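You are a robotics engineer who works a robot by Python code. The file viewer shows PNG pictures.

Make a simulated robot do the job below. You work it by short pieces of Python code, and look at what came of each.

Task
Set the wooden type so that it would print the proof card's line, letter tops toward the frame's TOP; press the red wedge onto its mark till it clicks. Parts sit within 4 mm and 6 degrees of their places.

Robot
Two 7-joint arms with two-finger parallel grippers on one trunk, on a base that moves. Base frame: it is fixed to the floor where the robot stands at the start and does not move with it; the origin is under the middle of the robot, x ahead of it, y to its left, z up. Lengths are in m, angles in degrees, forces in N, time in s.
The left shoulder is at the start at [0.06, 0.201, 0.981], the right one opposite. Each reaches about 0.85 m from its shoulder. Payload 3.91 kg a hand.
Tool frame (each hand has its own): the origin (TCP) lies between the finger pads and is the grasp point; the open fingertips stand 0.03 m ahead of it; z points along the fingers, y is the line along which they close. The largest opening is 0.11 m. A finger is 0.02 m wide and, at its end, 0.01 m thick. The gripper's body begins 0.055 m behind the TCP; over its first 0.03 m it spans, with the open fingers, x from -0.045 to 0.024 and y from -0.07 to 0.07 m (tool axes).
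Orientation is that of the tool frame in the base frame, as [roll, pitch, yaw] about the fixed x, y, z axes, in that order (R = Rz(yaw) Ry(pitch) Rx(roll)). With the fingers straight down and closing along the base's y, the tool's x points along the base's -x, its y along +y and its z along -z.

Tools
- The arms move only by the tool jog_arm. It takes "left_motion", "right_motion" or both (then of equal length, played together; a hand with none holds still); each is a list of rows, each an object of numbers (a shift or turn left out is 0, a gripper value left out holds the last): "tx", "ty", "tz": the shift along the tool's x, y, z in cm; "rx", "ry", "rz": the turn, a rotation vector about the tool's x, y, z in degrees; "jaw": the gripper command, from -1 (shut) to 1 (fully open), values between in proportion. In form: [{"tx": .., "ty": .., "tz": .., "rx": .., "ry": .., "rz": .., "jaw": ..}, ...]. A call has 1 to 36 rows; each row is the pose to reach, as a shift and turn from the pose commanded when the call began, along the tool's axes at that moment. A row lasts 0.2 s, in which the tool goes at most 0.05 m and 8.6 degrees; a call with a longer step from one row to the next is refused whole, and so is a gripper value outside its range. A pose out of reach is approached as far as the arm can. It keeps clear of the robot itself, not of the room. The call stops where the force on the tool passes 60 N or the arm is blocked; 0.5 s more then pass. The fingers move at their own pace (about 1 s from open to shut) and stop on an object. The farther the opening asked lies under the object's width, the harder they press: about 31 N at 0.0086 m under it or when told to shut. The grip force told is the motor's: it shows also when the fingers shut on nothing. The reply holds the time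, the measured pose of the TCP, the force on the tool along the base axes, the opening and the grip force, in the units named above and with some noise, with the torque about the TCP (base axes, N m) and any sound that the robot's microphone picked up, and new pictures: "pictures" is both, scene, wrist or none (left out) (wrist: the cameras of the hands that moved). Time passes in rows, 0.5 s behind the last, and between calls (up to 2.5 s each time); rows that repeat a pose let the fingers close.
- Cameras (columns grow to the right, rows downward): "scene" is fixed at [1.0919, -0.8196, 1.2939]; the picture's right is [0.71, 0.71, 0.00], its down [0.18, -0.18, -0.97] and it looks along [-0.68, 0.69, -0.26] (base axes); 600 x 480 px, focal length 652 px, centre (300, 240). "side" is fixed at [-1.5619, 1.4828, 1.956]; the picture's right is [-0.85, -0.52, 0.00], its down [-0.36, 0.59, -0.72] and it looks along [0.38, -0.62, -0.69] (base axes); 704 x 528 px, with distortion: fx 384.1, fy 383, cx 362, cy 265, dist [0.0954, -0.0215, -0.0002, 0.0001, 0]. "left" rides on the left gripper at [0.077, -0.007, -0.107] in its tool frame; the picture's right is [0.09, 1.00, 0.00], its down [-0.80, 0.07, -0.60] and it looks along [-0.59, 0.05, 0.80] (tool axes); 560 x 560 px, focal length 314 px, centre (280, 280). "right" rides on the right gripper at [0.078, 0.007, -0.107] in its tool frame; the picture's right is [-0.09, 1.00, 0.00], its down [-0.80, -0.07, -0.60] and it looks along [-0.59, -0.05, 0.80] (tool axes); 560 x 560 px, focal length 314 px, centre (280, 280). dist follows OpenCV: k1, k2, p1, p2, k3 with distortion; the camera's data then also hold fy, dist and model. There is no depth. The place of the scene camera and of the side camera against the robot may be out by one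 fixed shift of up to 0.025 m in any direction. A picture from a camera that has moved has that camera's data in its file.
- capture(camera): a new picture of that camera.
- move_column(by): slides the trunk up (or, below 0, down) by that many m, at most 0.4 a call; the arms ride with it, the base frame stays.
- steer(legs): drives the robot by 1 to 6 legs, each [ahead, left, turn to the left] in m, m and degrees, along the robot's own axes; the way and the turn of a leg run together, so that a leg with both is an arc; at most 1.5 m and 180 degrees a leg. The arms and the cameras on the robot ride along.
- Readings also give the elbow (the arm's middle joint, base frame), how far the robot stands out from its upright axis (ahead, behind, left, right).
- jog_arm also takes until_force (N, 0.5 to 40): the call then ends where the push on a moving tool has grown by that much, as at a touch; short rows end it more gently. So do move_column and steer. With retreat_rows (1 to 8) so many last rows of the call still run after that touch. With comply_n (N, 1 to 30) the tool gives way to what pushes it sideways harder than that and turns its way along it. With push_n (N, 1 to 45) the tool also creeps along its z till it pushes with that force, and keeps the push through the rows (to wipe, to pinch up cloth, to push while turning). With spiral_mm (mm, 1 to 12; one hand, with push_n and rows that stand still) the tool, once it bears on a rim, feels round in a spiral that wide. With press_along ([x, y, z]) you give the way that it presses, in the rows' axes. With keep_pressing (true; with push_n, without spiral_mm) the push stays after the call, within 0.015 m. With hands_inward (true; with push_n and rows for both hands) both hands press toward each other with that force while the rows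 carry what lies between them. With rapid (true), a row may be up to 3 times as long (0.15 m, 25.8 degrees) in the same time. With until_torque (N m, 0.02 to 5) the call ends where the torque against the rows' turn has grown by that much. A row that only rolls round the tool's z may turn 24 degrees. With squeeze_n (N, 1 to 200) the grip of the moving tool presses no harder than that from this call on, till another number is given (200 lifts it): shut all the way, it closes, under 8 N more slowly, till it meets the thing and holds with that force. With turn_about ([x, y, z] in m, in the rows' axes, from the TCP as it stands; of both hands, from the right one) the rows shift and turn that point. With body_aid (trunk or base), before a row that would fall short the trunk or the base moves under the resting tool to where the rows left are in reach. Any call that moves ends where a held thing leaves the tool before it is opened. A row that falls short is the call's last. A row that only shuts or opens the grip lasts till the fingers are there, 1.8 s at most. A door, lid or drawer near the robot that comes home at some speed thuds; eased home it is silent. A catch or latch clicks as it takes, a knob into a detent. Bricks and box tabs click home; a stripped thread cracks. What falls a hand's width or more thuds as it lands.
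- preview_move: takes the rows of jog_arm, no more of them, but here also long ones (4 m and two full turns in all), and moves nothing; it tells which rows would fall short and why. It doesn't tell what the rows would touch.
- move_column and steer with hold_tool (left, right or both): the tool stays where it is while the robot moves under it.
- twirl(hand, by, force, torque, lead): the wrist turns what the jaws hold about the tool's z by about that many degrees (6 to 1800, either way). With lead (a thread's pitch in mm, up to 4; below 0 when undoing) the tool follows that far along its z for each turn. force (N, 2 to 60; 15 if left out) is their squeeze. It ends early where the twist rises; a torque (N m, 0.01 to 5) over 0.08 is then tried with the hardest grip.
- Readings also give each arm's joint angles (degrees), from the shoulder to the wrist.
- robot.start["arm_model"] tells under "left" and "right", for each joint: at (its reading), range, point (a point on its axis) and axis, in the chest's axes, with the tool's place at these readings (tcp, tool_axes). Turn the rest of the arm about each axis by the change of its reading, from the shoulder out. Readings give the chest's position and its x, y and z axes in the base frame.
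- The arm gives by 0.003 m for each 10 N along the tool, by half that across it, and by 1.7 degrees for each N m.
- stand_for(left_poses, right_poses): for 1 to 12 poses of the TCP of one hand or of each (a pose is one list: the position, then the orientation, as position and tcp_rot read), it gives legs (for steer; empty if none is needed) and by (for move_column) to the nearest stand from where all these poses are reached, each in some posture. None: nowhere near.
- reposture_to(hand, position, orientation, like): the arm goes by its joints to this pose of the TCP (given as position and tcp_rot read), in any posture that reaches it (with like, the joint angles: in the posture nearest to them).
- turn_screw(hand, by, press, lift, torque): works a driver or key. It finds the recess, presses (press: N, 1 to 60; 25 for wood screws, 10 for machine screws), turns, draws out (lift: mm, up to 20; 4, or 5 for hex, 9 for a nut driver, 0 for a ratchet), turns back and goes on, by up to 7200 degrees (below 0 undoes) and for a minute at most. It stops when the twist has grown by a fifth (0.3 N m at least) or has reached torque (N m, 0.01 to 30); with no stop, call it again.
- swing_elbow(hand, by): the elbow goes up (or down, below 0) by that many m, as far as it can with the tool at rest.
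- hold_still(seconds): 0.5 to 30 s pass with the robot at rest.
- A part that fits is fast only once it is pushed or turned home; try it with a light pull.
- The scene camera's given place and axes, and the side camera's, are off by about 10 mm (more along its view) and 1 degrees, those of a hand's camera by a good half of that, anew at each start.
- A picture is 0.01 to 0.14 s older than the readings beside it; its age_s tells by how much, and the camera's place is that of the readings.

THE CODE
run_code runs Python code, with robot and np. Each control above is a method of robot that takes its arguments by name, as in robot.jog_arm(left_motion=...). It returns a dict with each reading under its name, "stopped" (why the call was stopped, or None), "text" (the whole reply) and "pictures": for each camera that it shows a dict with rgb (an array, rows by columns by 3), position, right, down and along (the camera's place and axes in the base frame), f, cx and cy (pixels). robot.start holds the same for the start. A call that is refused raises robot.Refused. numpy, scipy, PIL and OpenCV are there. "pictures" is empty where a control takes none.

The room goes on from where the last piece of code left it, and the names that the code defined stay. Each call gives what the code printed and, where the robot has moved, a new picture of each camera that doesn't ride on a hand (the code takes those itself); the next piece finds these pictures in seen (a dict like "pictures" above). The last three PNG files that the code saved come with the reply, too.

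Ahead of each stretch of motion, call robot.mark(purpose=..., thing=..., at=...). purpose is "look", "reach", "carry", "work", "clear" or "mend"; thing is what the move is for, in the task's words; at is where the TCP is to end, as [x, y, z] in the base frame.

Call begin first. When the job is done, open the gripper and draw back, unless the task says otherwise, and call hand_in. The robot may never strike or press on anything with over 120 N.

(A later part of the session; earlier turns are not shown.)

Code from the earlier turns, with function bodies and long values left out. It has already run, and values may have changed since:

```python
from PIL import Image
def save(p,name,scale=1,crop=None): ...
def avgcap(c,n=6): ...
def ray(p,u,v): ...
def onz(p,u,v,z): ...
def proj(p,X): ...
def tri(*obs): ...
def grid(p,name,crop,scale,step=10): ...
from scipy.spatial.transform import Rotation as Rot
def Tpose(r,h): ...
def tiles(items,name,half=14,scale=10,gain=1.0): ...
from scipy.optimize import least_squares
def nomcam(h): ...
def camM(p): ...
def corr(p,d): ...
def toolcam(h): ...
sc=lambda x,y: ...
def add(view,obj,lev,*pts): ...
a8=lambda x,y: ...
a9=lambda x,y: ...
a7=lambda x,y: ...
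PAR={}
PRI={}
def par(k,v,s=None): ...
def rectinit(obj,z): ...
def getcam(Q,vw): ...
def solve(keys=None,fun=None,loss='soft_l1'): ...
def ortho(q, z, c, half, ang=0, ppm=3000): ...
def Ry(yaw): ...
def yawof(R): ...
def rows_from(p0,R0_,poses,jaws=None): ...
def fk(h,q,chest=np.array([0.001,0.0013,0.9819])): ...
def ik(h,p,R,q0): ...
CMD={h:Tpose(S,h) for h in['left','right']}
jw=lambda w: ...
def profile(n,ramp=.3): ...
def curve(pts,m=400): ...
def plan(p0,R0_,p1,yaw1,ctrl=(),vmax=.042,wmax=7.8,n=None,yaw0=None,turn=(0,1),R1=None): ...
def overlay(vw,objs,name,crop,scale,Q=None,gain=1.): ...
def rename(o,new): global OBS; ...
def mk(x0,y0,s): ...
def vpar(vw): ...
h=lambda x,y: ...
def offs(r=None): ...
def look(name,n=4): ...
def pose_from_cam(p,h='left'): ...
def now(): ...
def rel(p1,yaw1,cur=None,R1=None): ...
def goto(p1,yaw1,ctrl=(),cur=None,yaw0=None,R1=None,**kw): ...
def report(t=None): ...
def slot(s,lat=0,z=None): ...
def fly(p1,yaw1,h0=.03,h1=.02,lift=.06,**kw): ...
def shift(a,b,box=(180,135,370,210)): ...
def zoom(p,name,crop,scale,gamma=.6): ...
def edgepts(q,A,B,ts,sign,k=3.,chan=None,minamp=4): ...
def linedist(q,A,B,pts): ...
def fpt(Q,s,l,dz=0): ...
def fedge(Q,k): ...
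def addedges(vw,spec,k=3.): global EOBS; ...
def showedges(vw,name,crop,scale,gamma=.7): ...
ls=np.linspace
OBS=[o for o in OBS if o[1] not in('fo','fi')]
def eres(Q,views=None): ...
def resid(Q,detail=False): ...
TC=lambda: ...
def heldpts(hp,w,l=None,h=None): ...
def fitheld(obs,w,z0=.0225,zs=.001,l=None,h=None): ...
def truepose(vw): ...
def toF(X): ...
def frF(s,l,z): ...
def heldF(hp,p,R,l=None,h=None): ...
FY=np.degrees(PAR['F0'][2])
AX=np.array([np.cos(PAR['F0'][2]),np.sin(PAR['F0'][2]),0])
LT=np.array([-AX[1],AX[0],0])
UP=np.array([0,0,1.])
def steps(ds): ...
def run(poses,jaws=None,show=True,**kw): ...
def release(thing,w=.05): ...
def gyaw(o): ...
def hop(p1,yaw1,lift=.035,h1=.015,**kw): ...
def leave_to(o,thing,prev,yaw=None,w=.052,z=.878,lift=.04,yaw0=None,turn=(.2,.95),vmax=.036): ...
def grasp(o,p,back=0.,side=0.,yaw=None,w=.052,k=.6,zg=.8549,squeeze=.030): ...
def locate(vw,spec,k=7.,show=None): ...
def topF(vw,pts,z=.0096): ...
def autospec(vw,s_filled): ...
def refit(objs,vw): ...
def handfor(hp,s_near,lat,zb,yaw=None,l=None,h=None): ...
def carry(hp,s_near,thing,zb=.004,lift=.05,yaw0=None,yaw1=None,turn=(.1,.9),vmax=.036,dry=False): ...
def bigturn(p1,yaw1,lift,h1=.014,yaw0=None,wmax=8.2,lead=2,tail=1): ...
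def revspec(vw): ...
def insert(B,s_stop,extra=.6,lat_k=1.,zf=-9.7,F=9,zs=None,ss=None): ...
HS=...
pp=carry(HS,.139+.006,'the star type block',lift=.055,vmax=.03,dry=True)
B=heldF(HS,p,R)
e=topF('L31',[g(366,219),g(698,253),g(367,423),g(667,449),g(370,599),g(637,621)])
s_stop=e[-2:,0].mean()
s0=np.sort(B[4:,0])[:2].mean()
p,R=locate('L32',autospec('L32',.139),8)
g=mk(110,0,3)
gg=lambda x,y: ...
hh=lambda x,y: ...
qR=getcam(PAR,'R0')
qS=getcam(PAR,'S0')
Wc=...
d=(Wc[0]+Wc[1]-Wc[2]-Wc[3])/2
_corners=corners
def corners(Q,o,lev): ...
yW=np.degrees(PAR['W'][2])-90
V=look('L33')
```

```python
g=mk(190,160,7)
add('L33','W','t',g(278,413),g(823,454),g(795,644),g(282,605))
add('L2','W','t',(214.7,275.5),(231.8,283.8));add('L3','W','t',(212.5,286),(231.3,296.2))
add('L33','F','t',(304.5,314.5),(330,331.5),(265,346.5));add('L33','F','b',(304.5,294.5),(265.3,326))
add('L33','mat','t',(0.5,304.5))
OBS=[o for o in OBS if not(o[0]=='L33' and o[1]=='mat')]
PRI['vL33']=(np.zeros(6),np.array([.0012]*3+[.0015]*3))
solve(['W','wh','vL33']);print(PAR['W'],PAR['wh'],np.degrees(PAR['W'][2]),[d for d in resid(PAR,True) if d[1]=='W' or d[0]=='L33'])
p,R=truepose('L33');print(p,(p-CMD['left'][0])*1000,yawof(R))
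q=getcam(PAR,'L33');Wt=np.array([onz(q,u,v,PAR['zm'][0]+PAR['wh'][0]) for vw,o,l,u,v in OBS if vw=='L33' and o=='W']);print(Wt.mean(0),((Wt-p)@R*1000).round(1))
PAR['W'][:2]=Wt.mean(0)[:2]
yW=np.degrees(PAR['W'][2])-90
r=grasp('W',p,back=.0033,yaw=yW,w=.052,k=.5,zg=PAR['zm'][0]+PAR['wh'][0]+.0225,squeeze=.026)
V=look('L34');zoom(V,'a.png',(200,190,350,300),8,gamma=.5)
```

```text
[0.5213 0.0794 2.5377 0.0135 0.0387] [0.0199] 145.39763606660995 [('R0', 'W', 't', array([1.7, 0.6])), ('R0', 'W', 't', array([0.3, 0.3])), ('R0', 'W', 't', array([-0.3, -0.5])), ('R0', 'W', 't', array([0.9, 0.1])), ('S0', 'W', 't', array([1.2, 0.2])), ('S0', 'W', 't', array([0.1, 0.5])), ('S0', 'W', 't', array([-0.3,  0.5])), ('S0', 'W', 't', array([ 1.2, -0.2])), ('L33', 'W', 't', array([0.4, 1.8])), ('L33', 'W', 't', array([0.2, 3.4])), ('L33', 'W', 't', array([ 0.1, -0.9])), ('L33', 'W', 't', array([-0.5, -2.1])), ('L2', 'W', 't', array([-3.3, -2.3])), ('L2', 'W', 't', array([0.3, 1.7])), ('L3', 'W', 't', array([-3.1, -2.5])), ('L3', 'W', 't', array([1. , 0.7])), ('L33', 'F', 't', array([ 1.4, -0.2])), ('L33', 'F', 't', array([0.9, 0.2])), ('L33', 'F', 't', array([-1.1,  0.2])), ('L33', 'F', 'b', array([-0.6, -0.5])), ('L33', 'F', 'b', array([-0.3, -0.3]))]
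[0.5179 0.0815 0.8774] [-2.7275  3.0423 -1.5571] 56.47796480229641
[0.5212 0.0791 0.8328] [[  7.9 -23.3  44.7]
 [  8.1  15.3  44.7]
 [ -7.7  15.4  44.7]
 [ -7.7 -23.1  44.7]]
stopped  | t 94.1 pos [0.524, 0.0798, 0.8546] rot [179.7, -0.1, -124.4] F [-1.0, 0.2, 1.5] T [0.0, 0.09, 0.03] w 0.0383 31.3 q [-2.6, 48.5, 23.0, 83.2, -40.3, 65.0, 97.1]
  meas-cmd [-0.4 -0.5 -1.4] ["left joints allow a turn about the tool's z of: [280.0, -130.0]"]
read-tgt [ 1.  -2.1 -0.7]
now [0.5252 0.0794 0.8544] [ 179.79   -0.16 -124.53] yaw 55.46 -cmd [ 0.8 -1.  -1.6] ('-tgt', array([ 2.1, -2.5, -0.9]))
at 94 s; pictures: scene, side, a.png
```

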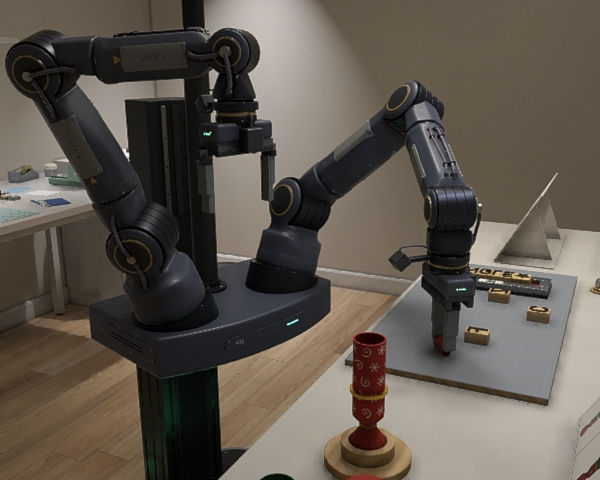

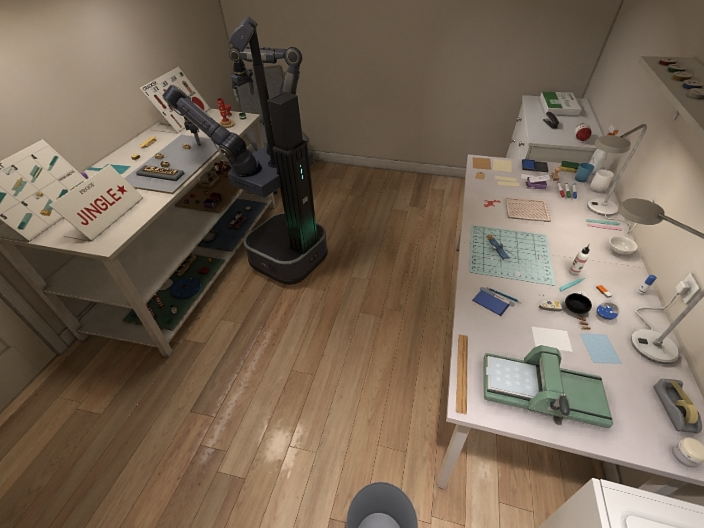

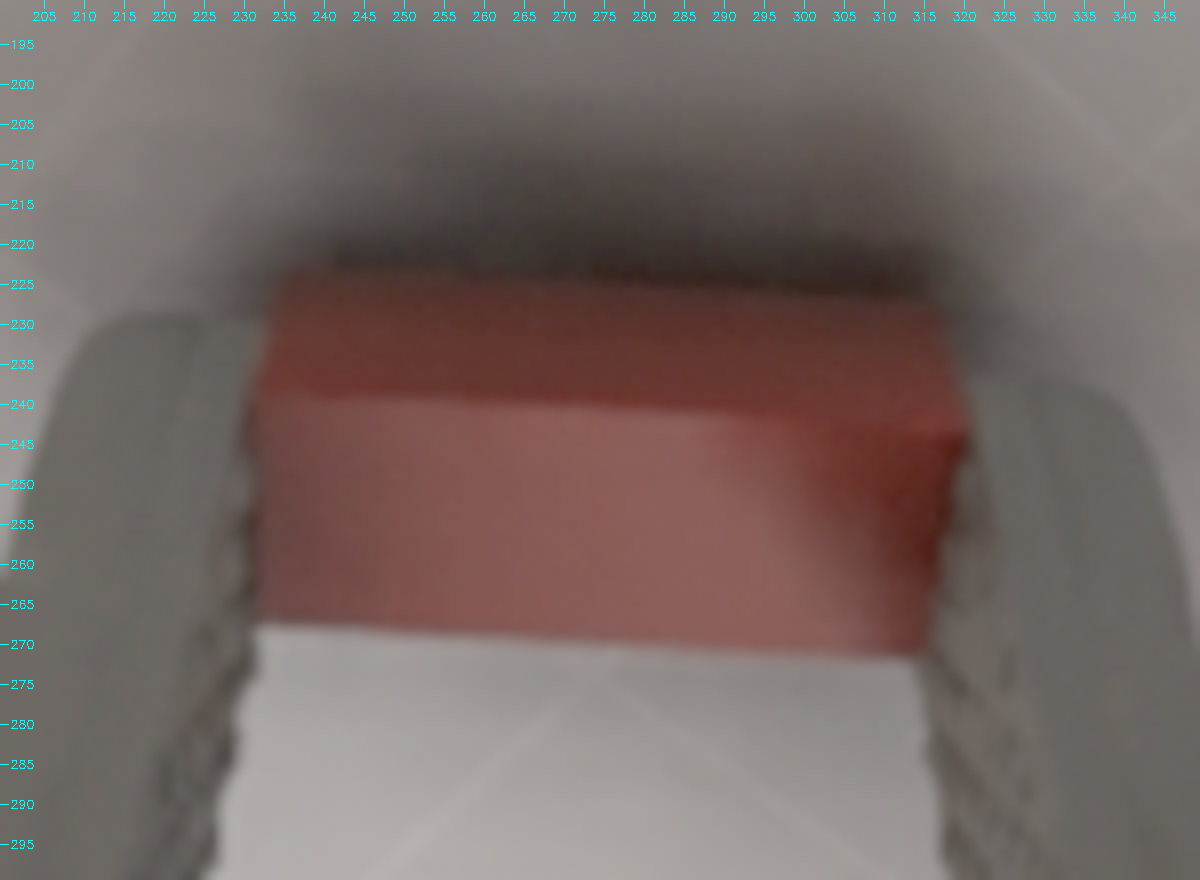

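```python
OBS=[o for o in OBS if not(o[0] in('L2','L3') and o[1]=='W')]
WL,WH=.0389,.0202
def fitwedge(obs,z0=.0215):
    tc=TC()
    def f(x):
        uv=proj(tc,heldpts(x,x[6],WL,.012)[:4]);uv2=proj(tc,heldpts(x,x[6],WL,x[7]))
        return np.r_[np.concatenate([(uv2[i]-p_)/.5 for i,p_ in obs.items()]),(x[2]-z0)/.001,x[1]/.001,x[3]/.008,x[4]/.02,x[5]/.03,(x[6]-.0157)/.0003,(x[7]-.012)/.003]
    s=least_squares(f,np.r_[0,0,z0,0,0,0,.0157,.012],x_scale=.01);print('held mm',(s.x[:3]*1000).round(2),'deg',np.degrees(s.x[3:6]).round(2),'w',(s.x[6:]*1000).round(2),'res',(s.fun[:2*len(obs)]*.5).round(1));return s.x[:7]
HW=fitwedge({0:(231.3,238.2),1:(320.8,243.2),2:(315.5,272.2),3:(231,267.3),4:(234.5,222.3),5:(316,227.3)})
CMD['left']=(CMD['left'][0]+[-.0003,.0005,-.0007],CMD['left'][1])
# aim: wedge centre in the middle of the gap, its foot 2 mm over the star's face
tp,_=handfor(HW,.1828-HW[6]/2,0,.0125,FY,WL,WH);a=tp+[0,0,.007]
path=hop(a,FY,lift=.06,h1=.014,turn=(.1,.85),vmax=.04)+[(tp+(a-tp)*f,Ry(FY)) for f in(.6,.25,0,0)]
print(np.array([np.r_[toF(p_)*1000,yawof(R_)] for p_,R_ in path]).round(1))
robot.mark(purpose='carry',thing='the red wedge',at=list(tp-[0,0,.022]))
r=run(path);report(tp)
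V=look('L35',8);save(V,'b.png',2)
p,R=locate('L35',autospec('L35',.173),8);showedges('L35','a.png',(110,0,450,380),3);zoom(V,'c.png',(200,170,350,310),8,gamma=.5)
```

```text
held mm [ 2.66 -0.17 22.16] deg [ 0.44 -0.34 -0.76] w [15.48 15.08] res [-0.5 -0.3 -0.4  0.1 -0.1  0.   0.4  0.3  0.  -0.1  0.8  0. ]
[[  81.5 -378.1   28.9   55.4]
 [  81.5 -377.8   41.6   55.4]
 [  83.8 -369.4   63.7   55.4]
 [  92.3 -338.4   76.6   51.7]
 [ 102.8 -300.5   81.3   47.2]
 [ 113.3 -262.    83.1   42.7]
 [ 123.9 -223.5   83.4   38.3]
 [ 134.5 -185.    82.9   33.8]
 [ 145.  -146.6   81.7   29.4]
 [ 155.6 -108.1   79.9   24.9]
 [ 166.1  -69.9   77.3   20.5]
 [ 175.3  -36.3   74.    19.1]
 [ 181.7  -13.    70.2   19.1]
 [ 184.8   -1.7   65.8   19.1]
 [ 185.3    0.3   61.9   19.1]
 [ 185.3    0.3   59.1   19.1]
 [ 185.3    0.3   56.6   19.1]
 [ 185.3    0.3   54.9   19.1]
 [ 185.3    0.3   54.9   19.1]]
stopped  | t 98.1 pos [0.4989, 0.4714, 0.8859] rot [179.9, 0.0, -160.6] F [0.1, -0.3, 0.2] T [0.01, 0.0, 0.0] w 0.0383 31.6 q [42.8, 36.0, 28.1, 71.9, -37.1, 71.5, 9.9]
  meas-cmd [ 0.6 -1.   0. ] ["left joints allow a turn about the tool's z of: [190.0, -210.0]"]
now [0.4984 0.4724 0.8864] [ 179.9    -0.   -160.55] yaw 19.45 -cmd [ 0.1 -0.   0.5] ('-tgt', array([ 0.1, -0. ,  0.5]))
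L35 n 54 rms 0.13 true-cam mm [ 0.1 -0.3 -0.2] true-cmd [ 0.2 -0.3  0.3] yaw 19.44
at 98 s; pictures: scene, side, b.png, a.png, c.png
```

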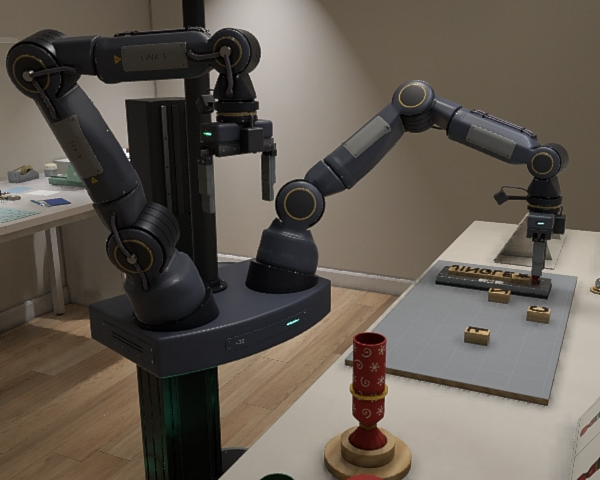

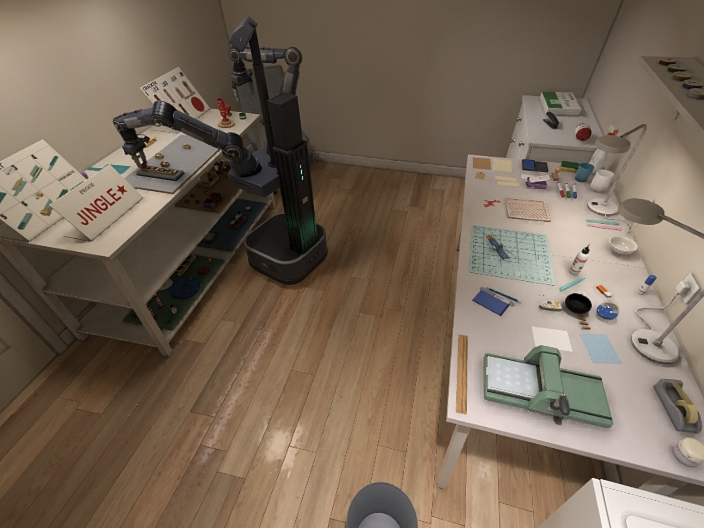

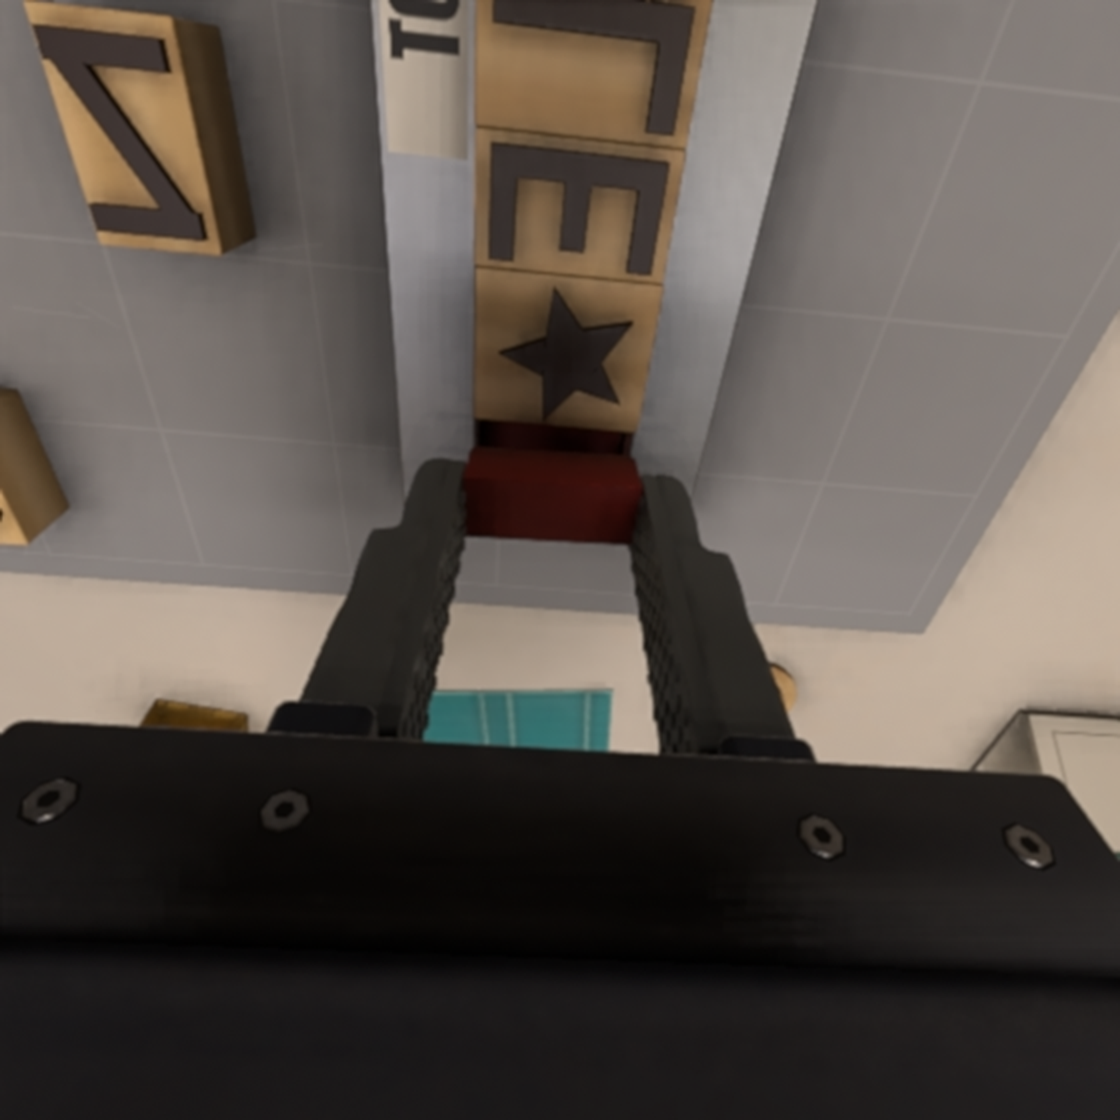

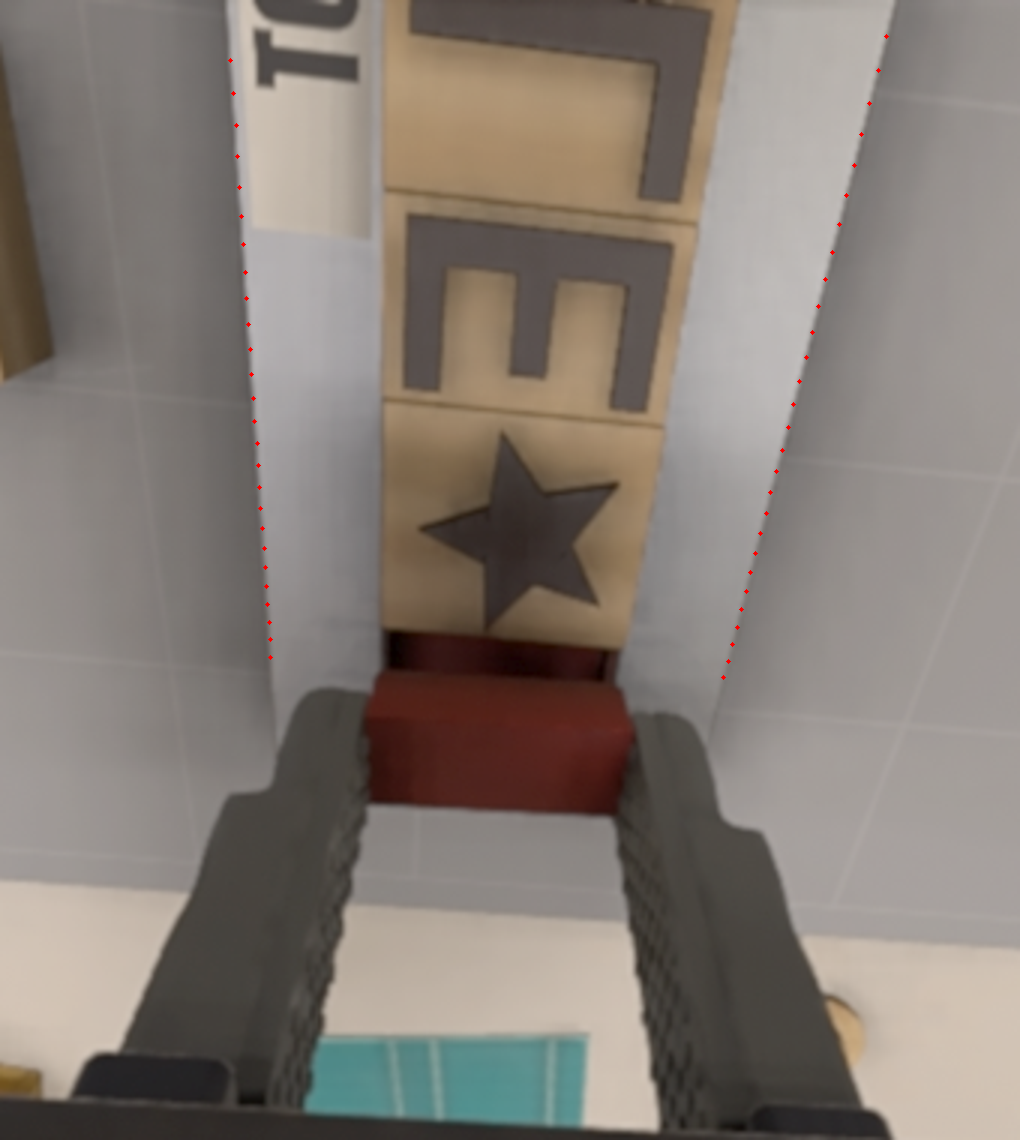

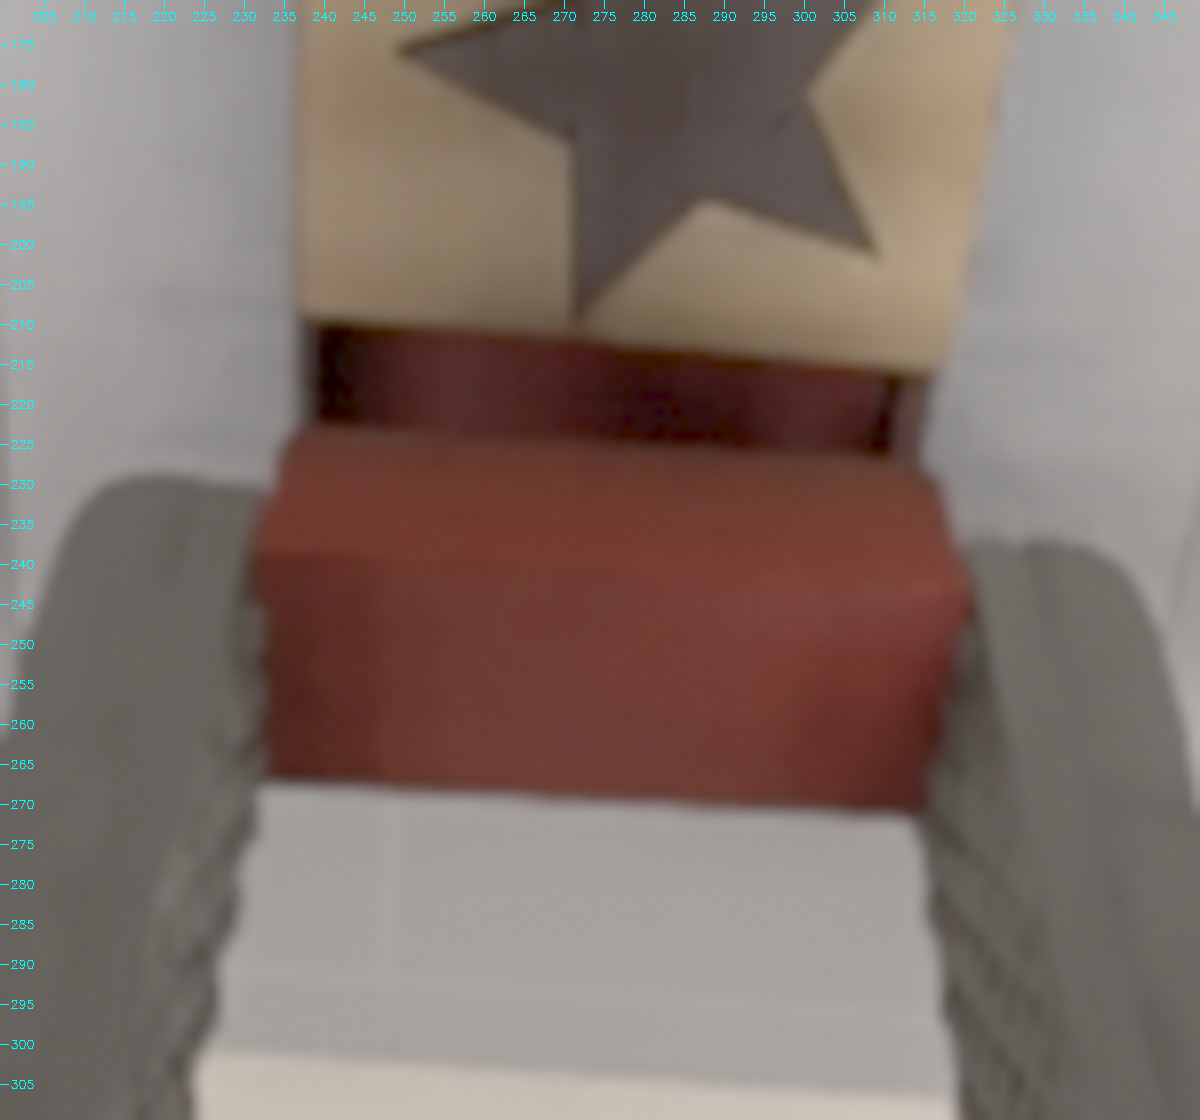

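```python
HW=fitwedge({0:(231.3,238.1),1:(320.9,243.2),2:(315.5,271.6),3:(231.3,267),4:(235,222.5),5:(316,227.5)})
B=heldF(HW,p,R,WL,WH)
e=topF('L35',[(236.8,209.4),(317.3,216.2),(237.5,132),(331.5,141.5)]);print(e)
sc_=e[:2,0].mean()+8.7;cs,cl,cz=B[4:].mean(0);print('aim s',sc_,'now',cs,cl,cz,'twist deg',np.degrees((B[5,0]-B[4,0])/38.9))
tw=np.degrees((B[5,0]-B[4,0])/38.9)
ds,dl=sc_-cs,-cl*.7
assert abs(ds)<3 and abs(dl)<2
pc,Rc=CMD['left'];Rn=Rot.from_euler('z',tw,degrees=True).as_matrix()@Rc
zs=[2,5,8,11,13.5,15.5,17.5,19,20.5,22]
path=[(pc+(AX*ds+LT*dl-UP*z)/1000,Rn) for z in zs]
robot.mark(purpose='carry',thing='the red wedge',at=list(path[-1][0]))
r=run(path,until_force=8)
V=look('L36',6);p,R=locate('L36',autospec('L36',.173),8);B=heldF(HW,p,R,WL,WH);zoom(V,'c.png',(180,150,370,330),6,gamma=.5)
```

```text
held mm [ 2.56 -0.11 22.51] deg [ 0.38 -0.32 -0.82] w [15.37 14.87] res [-0.3 -0.2 -0.5  0.  -0.1  0.3  0.4  0.2 -0.3 -0.2  0.9 -0. ]
bottom: near s [175.7 174.9] far s [191.1 190.3] lat [-19.8  19.   19.3 -19.5] mid -0.25 z [12.5 12.4 12.4 12.6]
[[172.9 -19.7]
 [172.9  19.8]
 [138.  -19.8]
 [138.1  20.1]]
aim s 181.6 now 183.01566255908483 -0.25118302102925494 12.494012803109271 twist deg -1.1279005598939422
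stopped  | t 100.4 pos [0.4976, 0.4713, 0.865] rot [179.9, 0.0, -162.0] F [-1.0, 1.3, 3.2] T [0.07, -0.04, 0.0] w 0.0383 31.0 q [43.2, 37.4, 27.4, 73.4, -37.9, 68.7, 9.3]
  meas-cmd [ 0.7 -0.8  1.1] ["left joints allow a turn about the tool's z of: [190.0, -220.0]", 'heard: snap']
L36 n 47 rms 0.13 true-cam mm [-0.   0.1 -0.1] true-cmd [ 1.1 -0.5  1.9] yaw 18.05
bottom: near s [174.6 174.8] far s [190.  190.2] lat [-19.9  19.   18.9 -20. ] mid -0.51 z [-7.9 -8.1 -8.  -7.8]
at 100 s; pictures: scene, side, c.png
```

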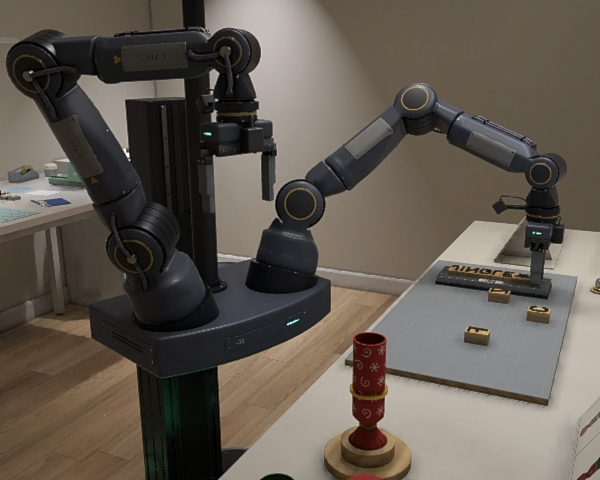

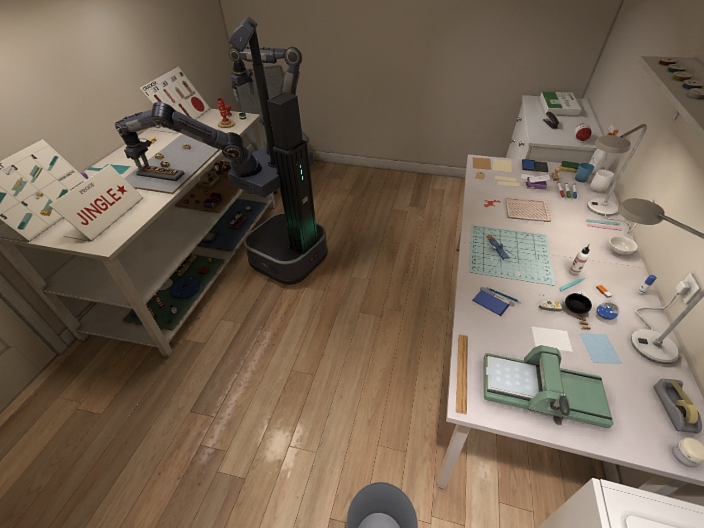

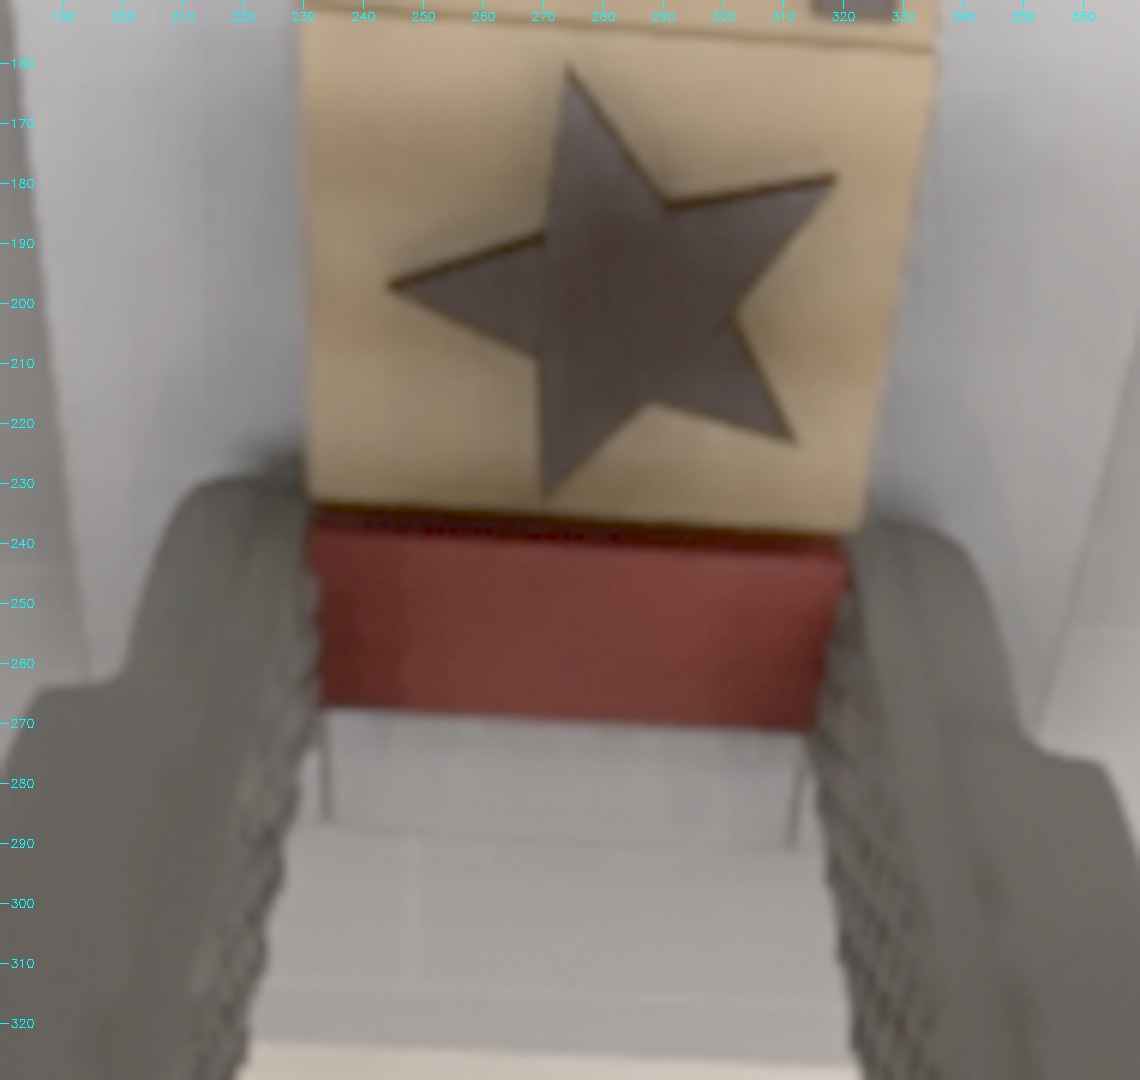

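```python
robot.mark(purpose='work',thing='the red wedge',at=list(CMD['left'][0]-[0,0,.001]))
r=run(steps([(0,0,-1.5),(0,0,-3),(0,0,-4.2),(0,0,-4.8),(0,0,-4.8),(0,0,-4.8)]),until_force=28)
V=look('L37',6);p,R=locate('L37',autospec('L37',.173),8);B=heldF(HW,p,R,WL,WH);zoom(V,'c.png',(180,150,370,330),6,gamma=.5)
```

```text
stopped  | t 101.7 pos [0.4986, 0.4724, 0.8647] rot [179.7, 0.3, -161.9] F [1.2, 0.5, 9.7] T [0.2, -0.05, 0.01] w 0.0383 30.6 q [43.1, 37.3, 27.2, 73.7, -38.1, 68.1, 9.5]
  meas-cmd [1.7 0.3 5.6] ["left joints allow a turn about the tool's z of: [190.0, -220.0]"]
L37 n 46 rms 0.13 true-cam mm [ 0.1 -0.2 -0.3] true-cmd [ 0.8 -0.4  5.6] yaw 18.11
bottom: near s [174.7 174.8] far s [190.  190.2] lat [-19.4  19.5  19.4 -19.5] mid -0.02 z [-9.2 -9.1 -8.9 -9. ]
at 102 s; pictures: scene, side, c.png
```

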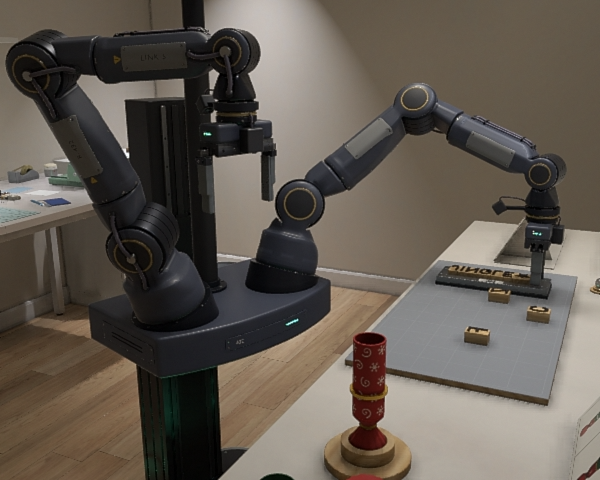

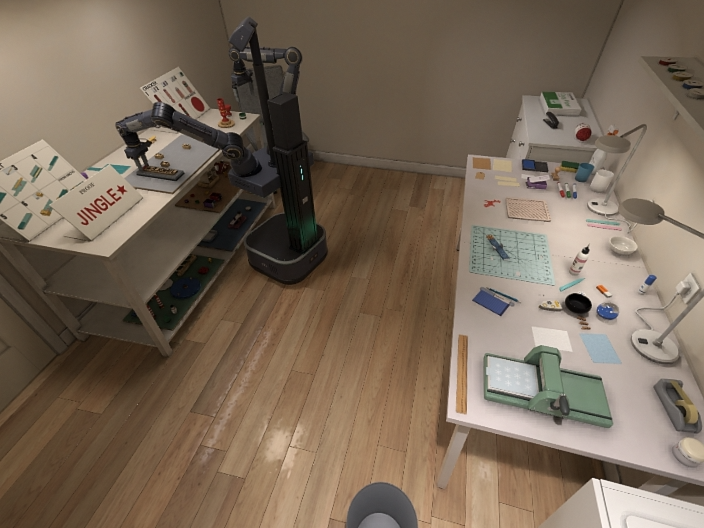

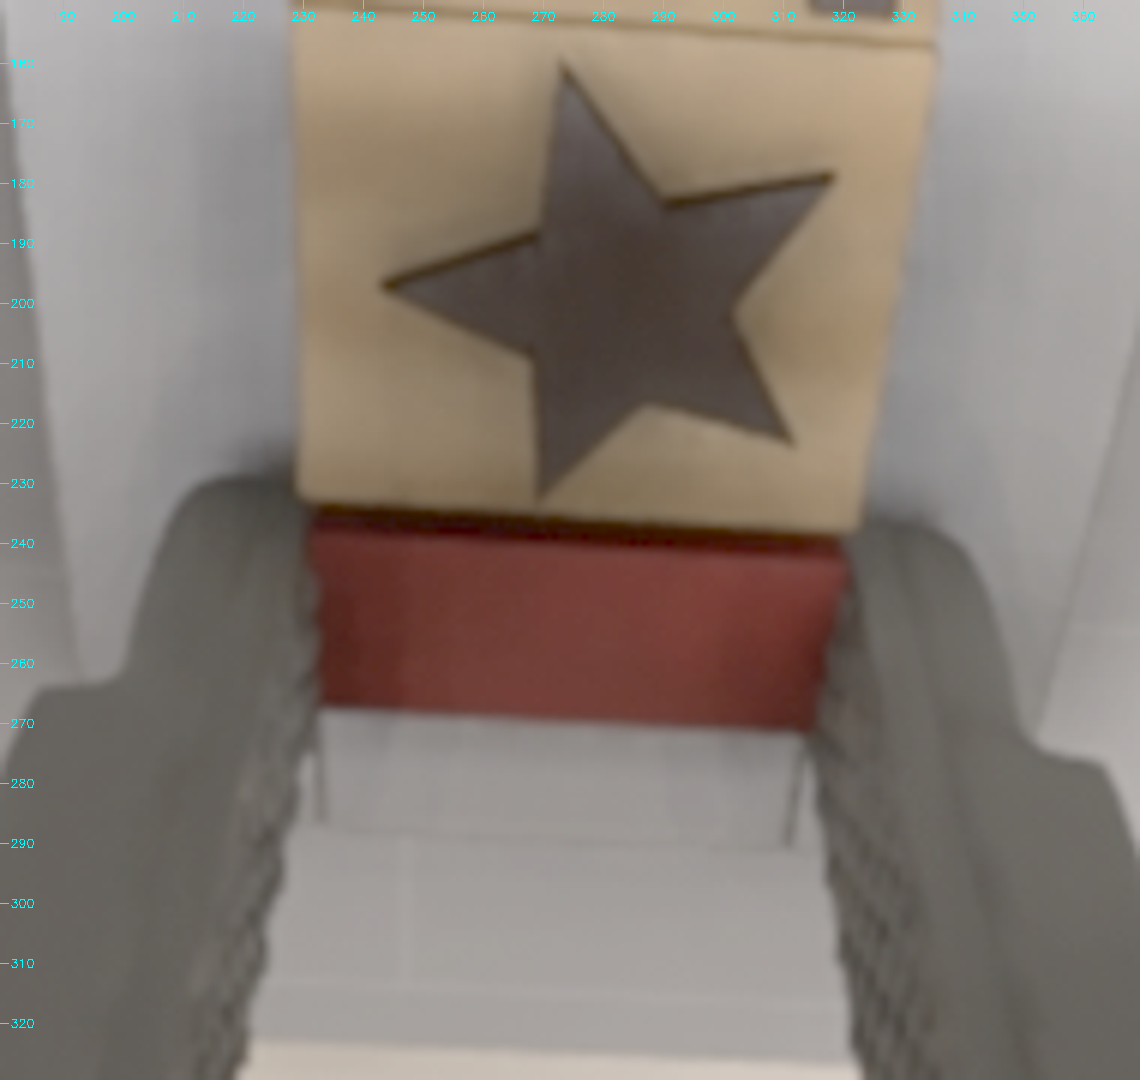

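```python
r=run(steps([(0,0,2.5),(0,0,5),(0,0,6.8),(0,0,7.8),(0,0,7.8),(0,0,7.8),(0,0,7.8)]))
V=look('L38',6);p,R=locate('L38',autospec('L38',.173),8);B=heldF(HW,p,R,WL,WH);zoom(V,'c.png',(180,150,370,330),6,gamma=.5)
```

```text
stopped  | t 103.2 pos [0.4986, 0.4725, 0.8648] rot [179.8, 0.4, -161.8] F [3.7, -0.3, -5.7] T [0.31, -0.23, 0.05] w 0.0383 30.9 q [43.2, 37.0, 27.2, 74.1, -37.9, 68.0, 9.5]
  meas-cmd [ 1.7  0.4 -2.1] ["left joints allow a turn about the tool's z of: [190.0, -220.0]"]
L38 n 46 rms 0.12 true-cam mm [ 0.1 -0.2 -0.4] true-cmd [ 0.8 -0.3 -2.2] yaw 18.12
bottom: near s [174.7 174.8] far s [190.  190.2] lat [-19.4  19.5  19.4 -19.5] mid -0.01 z [-9.1 -9.2 -9.  -8.9]
at 103 s; pictures: scene, side, c.png
```

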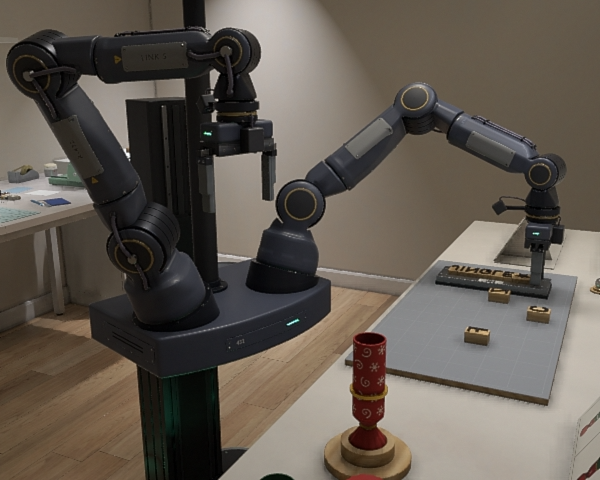

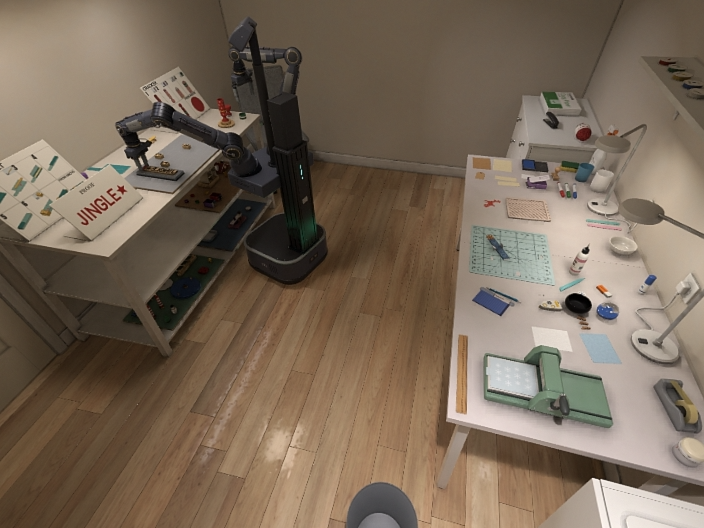

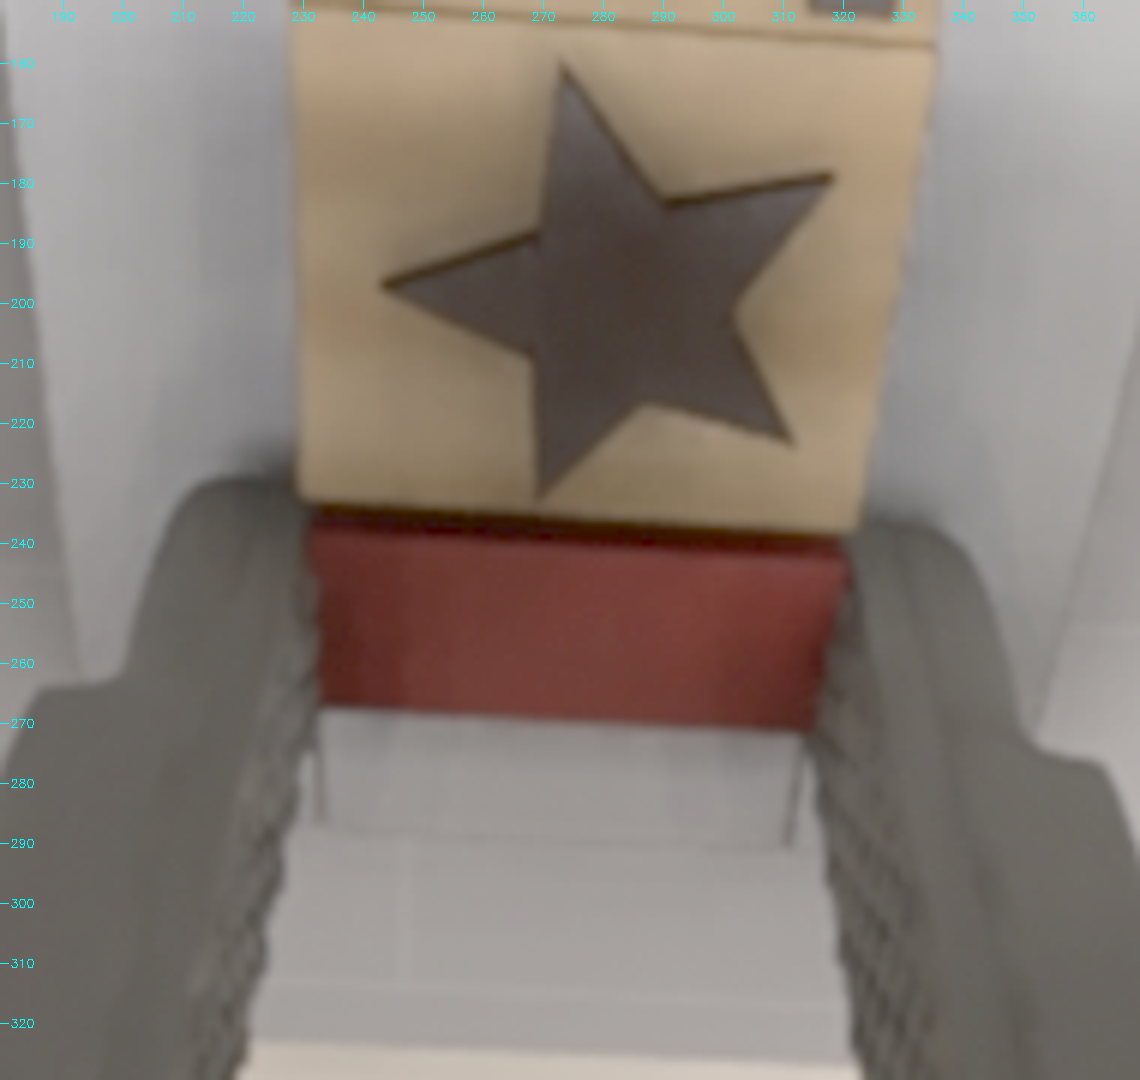

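```python
end=frF(.12,0,.17)
robot.mark(purpose='clear',thing='the red wedge',at=list(end))
rl=steps([(1.2,0,-2.2)])[0]
p0=rl[0];up=plan(p0,rl[1],end,FY,ctrl=[p0+[0,0,.06],p0+[0,0,.11]],vmax=.035)
path=[rl,rl]+up
jaws=[None,jw(.054)]+[jw(.054+(.11-.054)*min(1,max(0,(i-1))/4)) for i in range(len(up))]
r=run(path,jaws);report()
V=look('L39',10);save(V,'b.png',2)
def farspec():
    return {'oR':ls(.03,.97,24),'oL':ls(.03,.97,24),'oN':ls(.05,.95,12),'iR':np.r_[ls(.01,.06,3)],'iL':ls(.01,.06,3)}
p,R=locate('L39',farspec(),4)
q=getcam(PAR,'L39');zt=PAR['zm'][0]+PAR['fh'][0]+.0102
im=ortho(q,zt,PAR['F0'][:2],(.13,.05),PAR['F0'][2]-np.pi/2,5000)
Image.fromarray(np.vstack([im,im[:,::-1]])).save('a.png')
```

```text
stopped  | t 105.8 pos [0.4379, 0.449, 0.9994] rot [179.9, 0.2, -160.7] F [-0.4, 0.4, -0.7] T [0.0, -0.05, 0.01] w 0.1099 0.0 q [45.3, 18.3, 31.2, 78.9, -29.2, 80.4, 7.0]
  meas-cmd [ 1.3 -1.7 -1.6] ["left joints allow a turn about the tool's z of: [190.0, -170.0]"]
now [0.4376 0.4489 0.9991] [ 179.9     0.12 -160.96] yaw 19.04 -cmd [ 1.  -1.7 -2. ] 
L39 n 39 rms 0.17 true-cam mm [-0.1  0.3  0.2] true-cmd [ 0.9 -1.4 -1.8] yaw 19.07
at 106 s; pictures: scene, side, b.png, a.png
```

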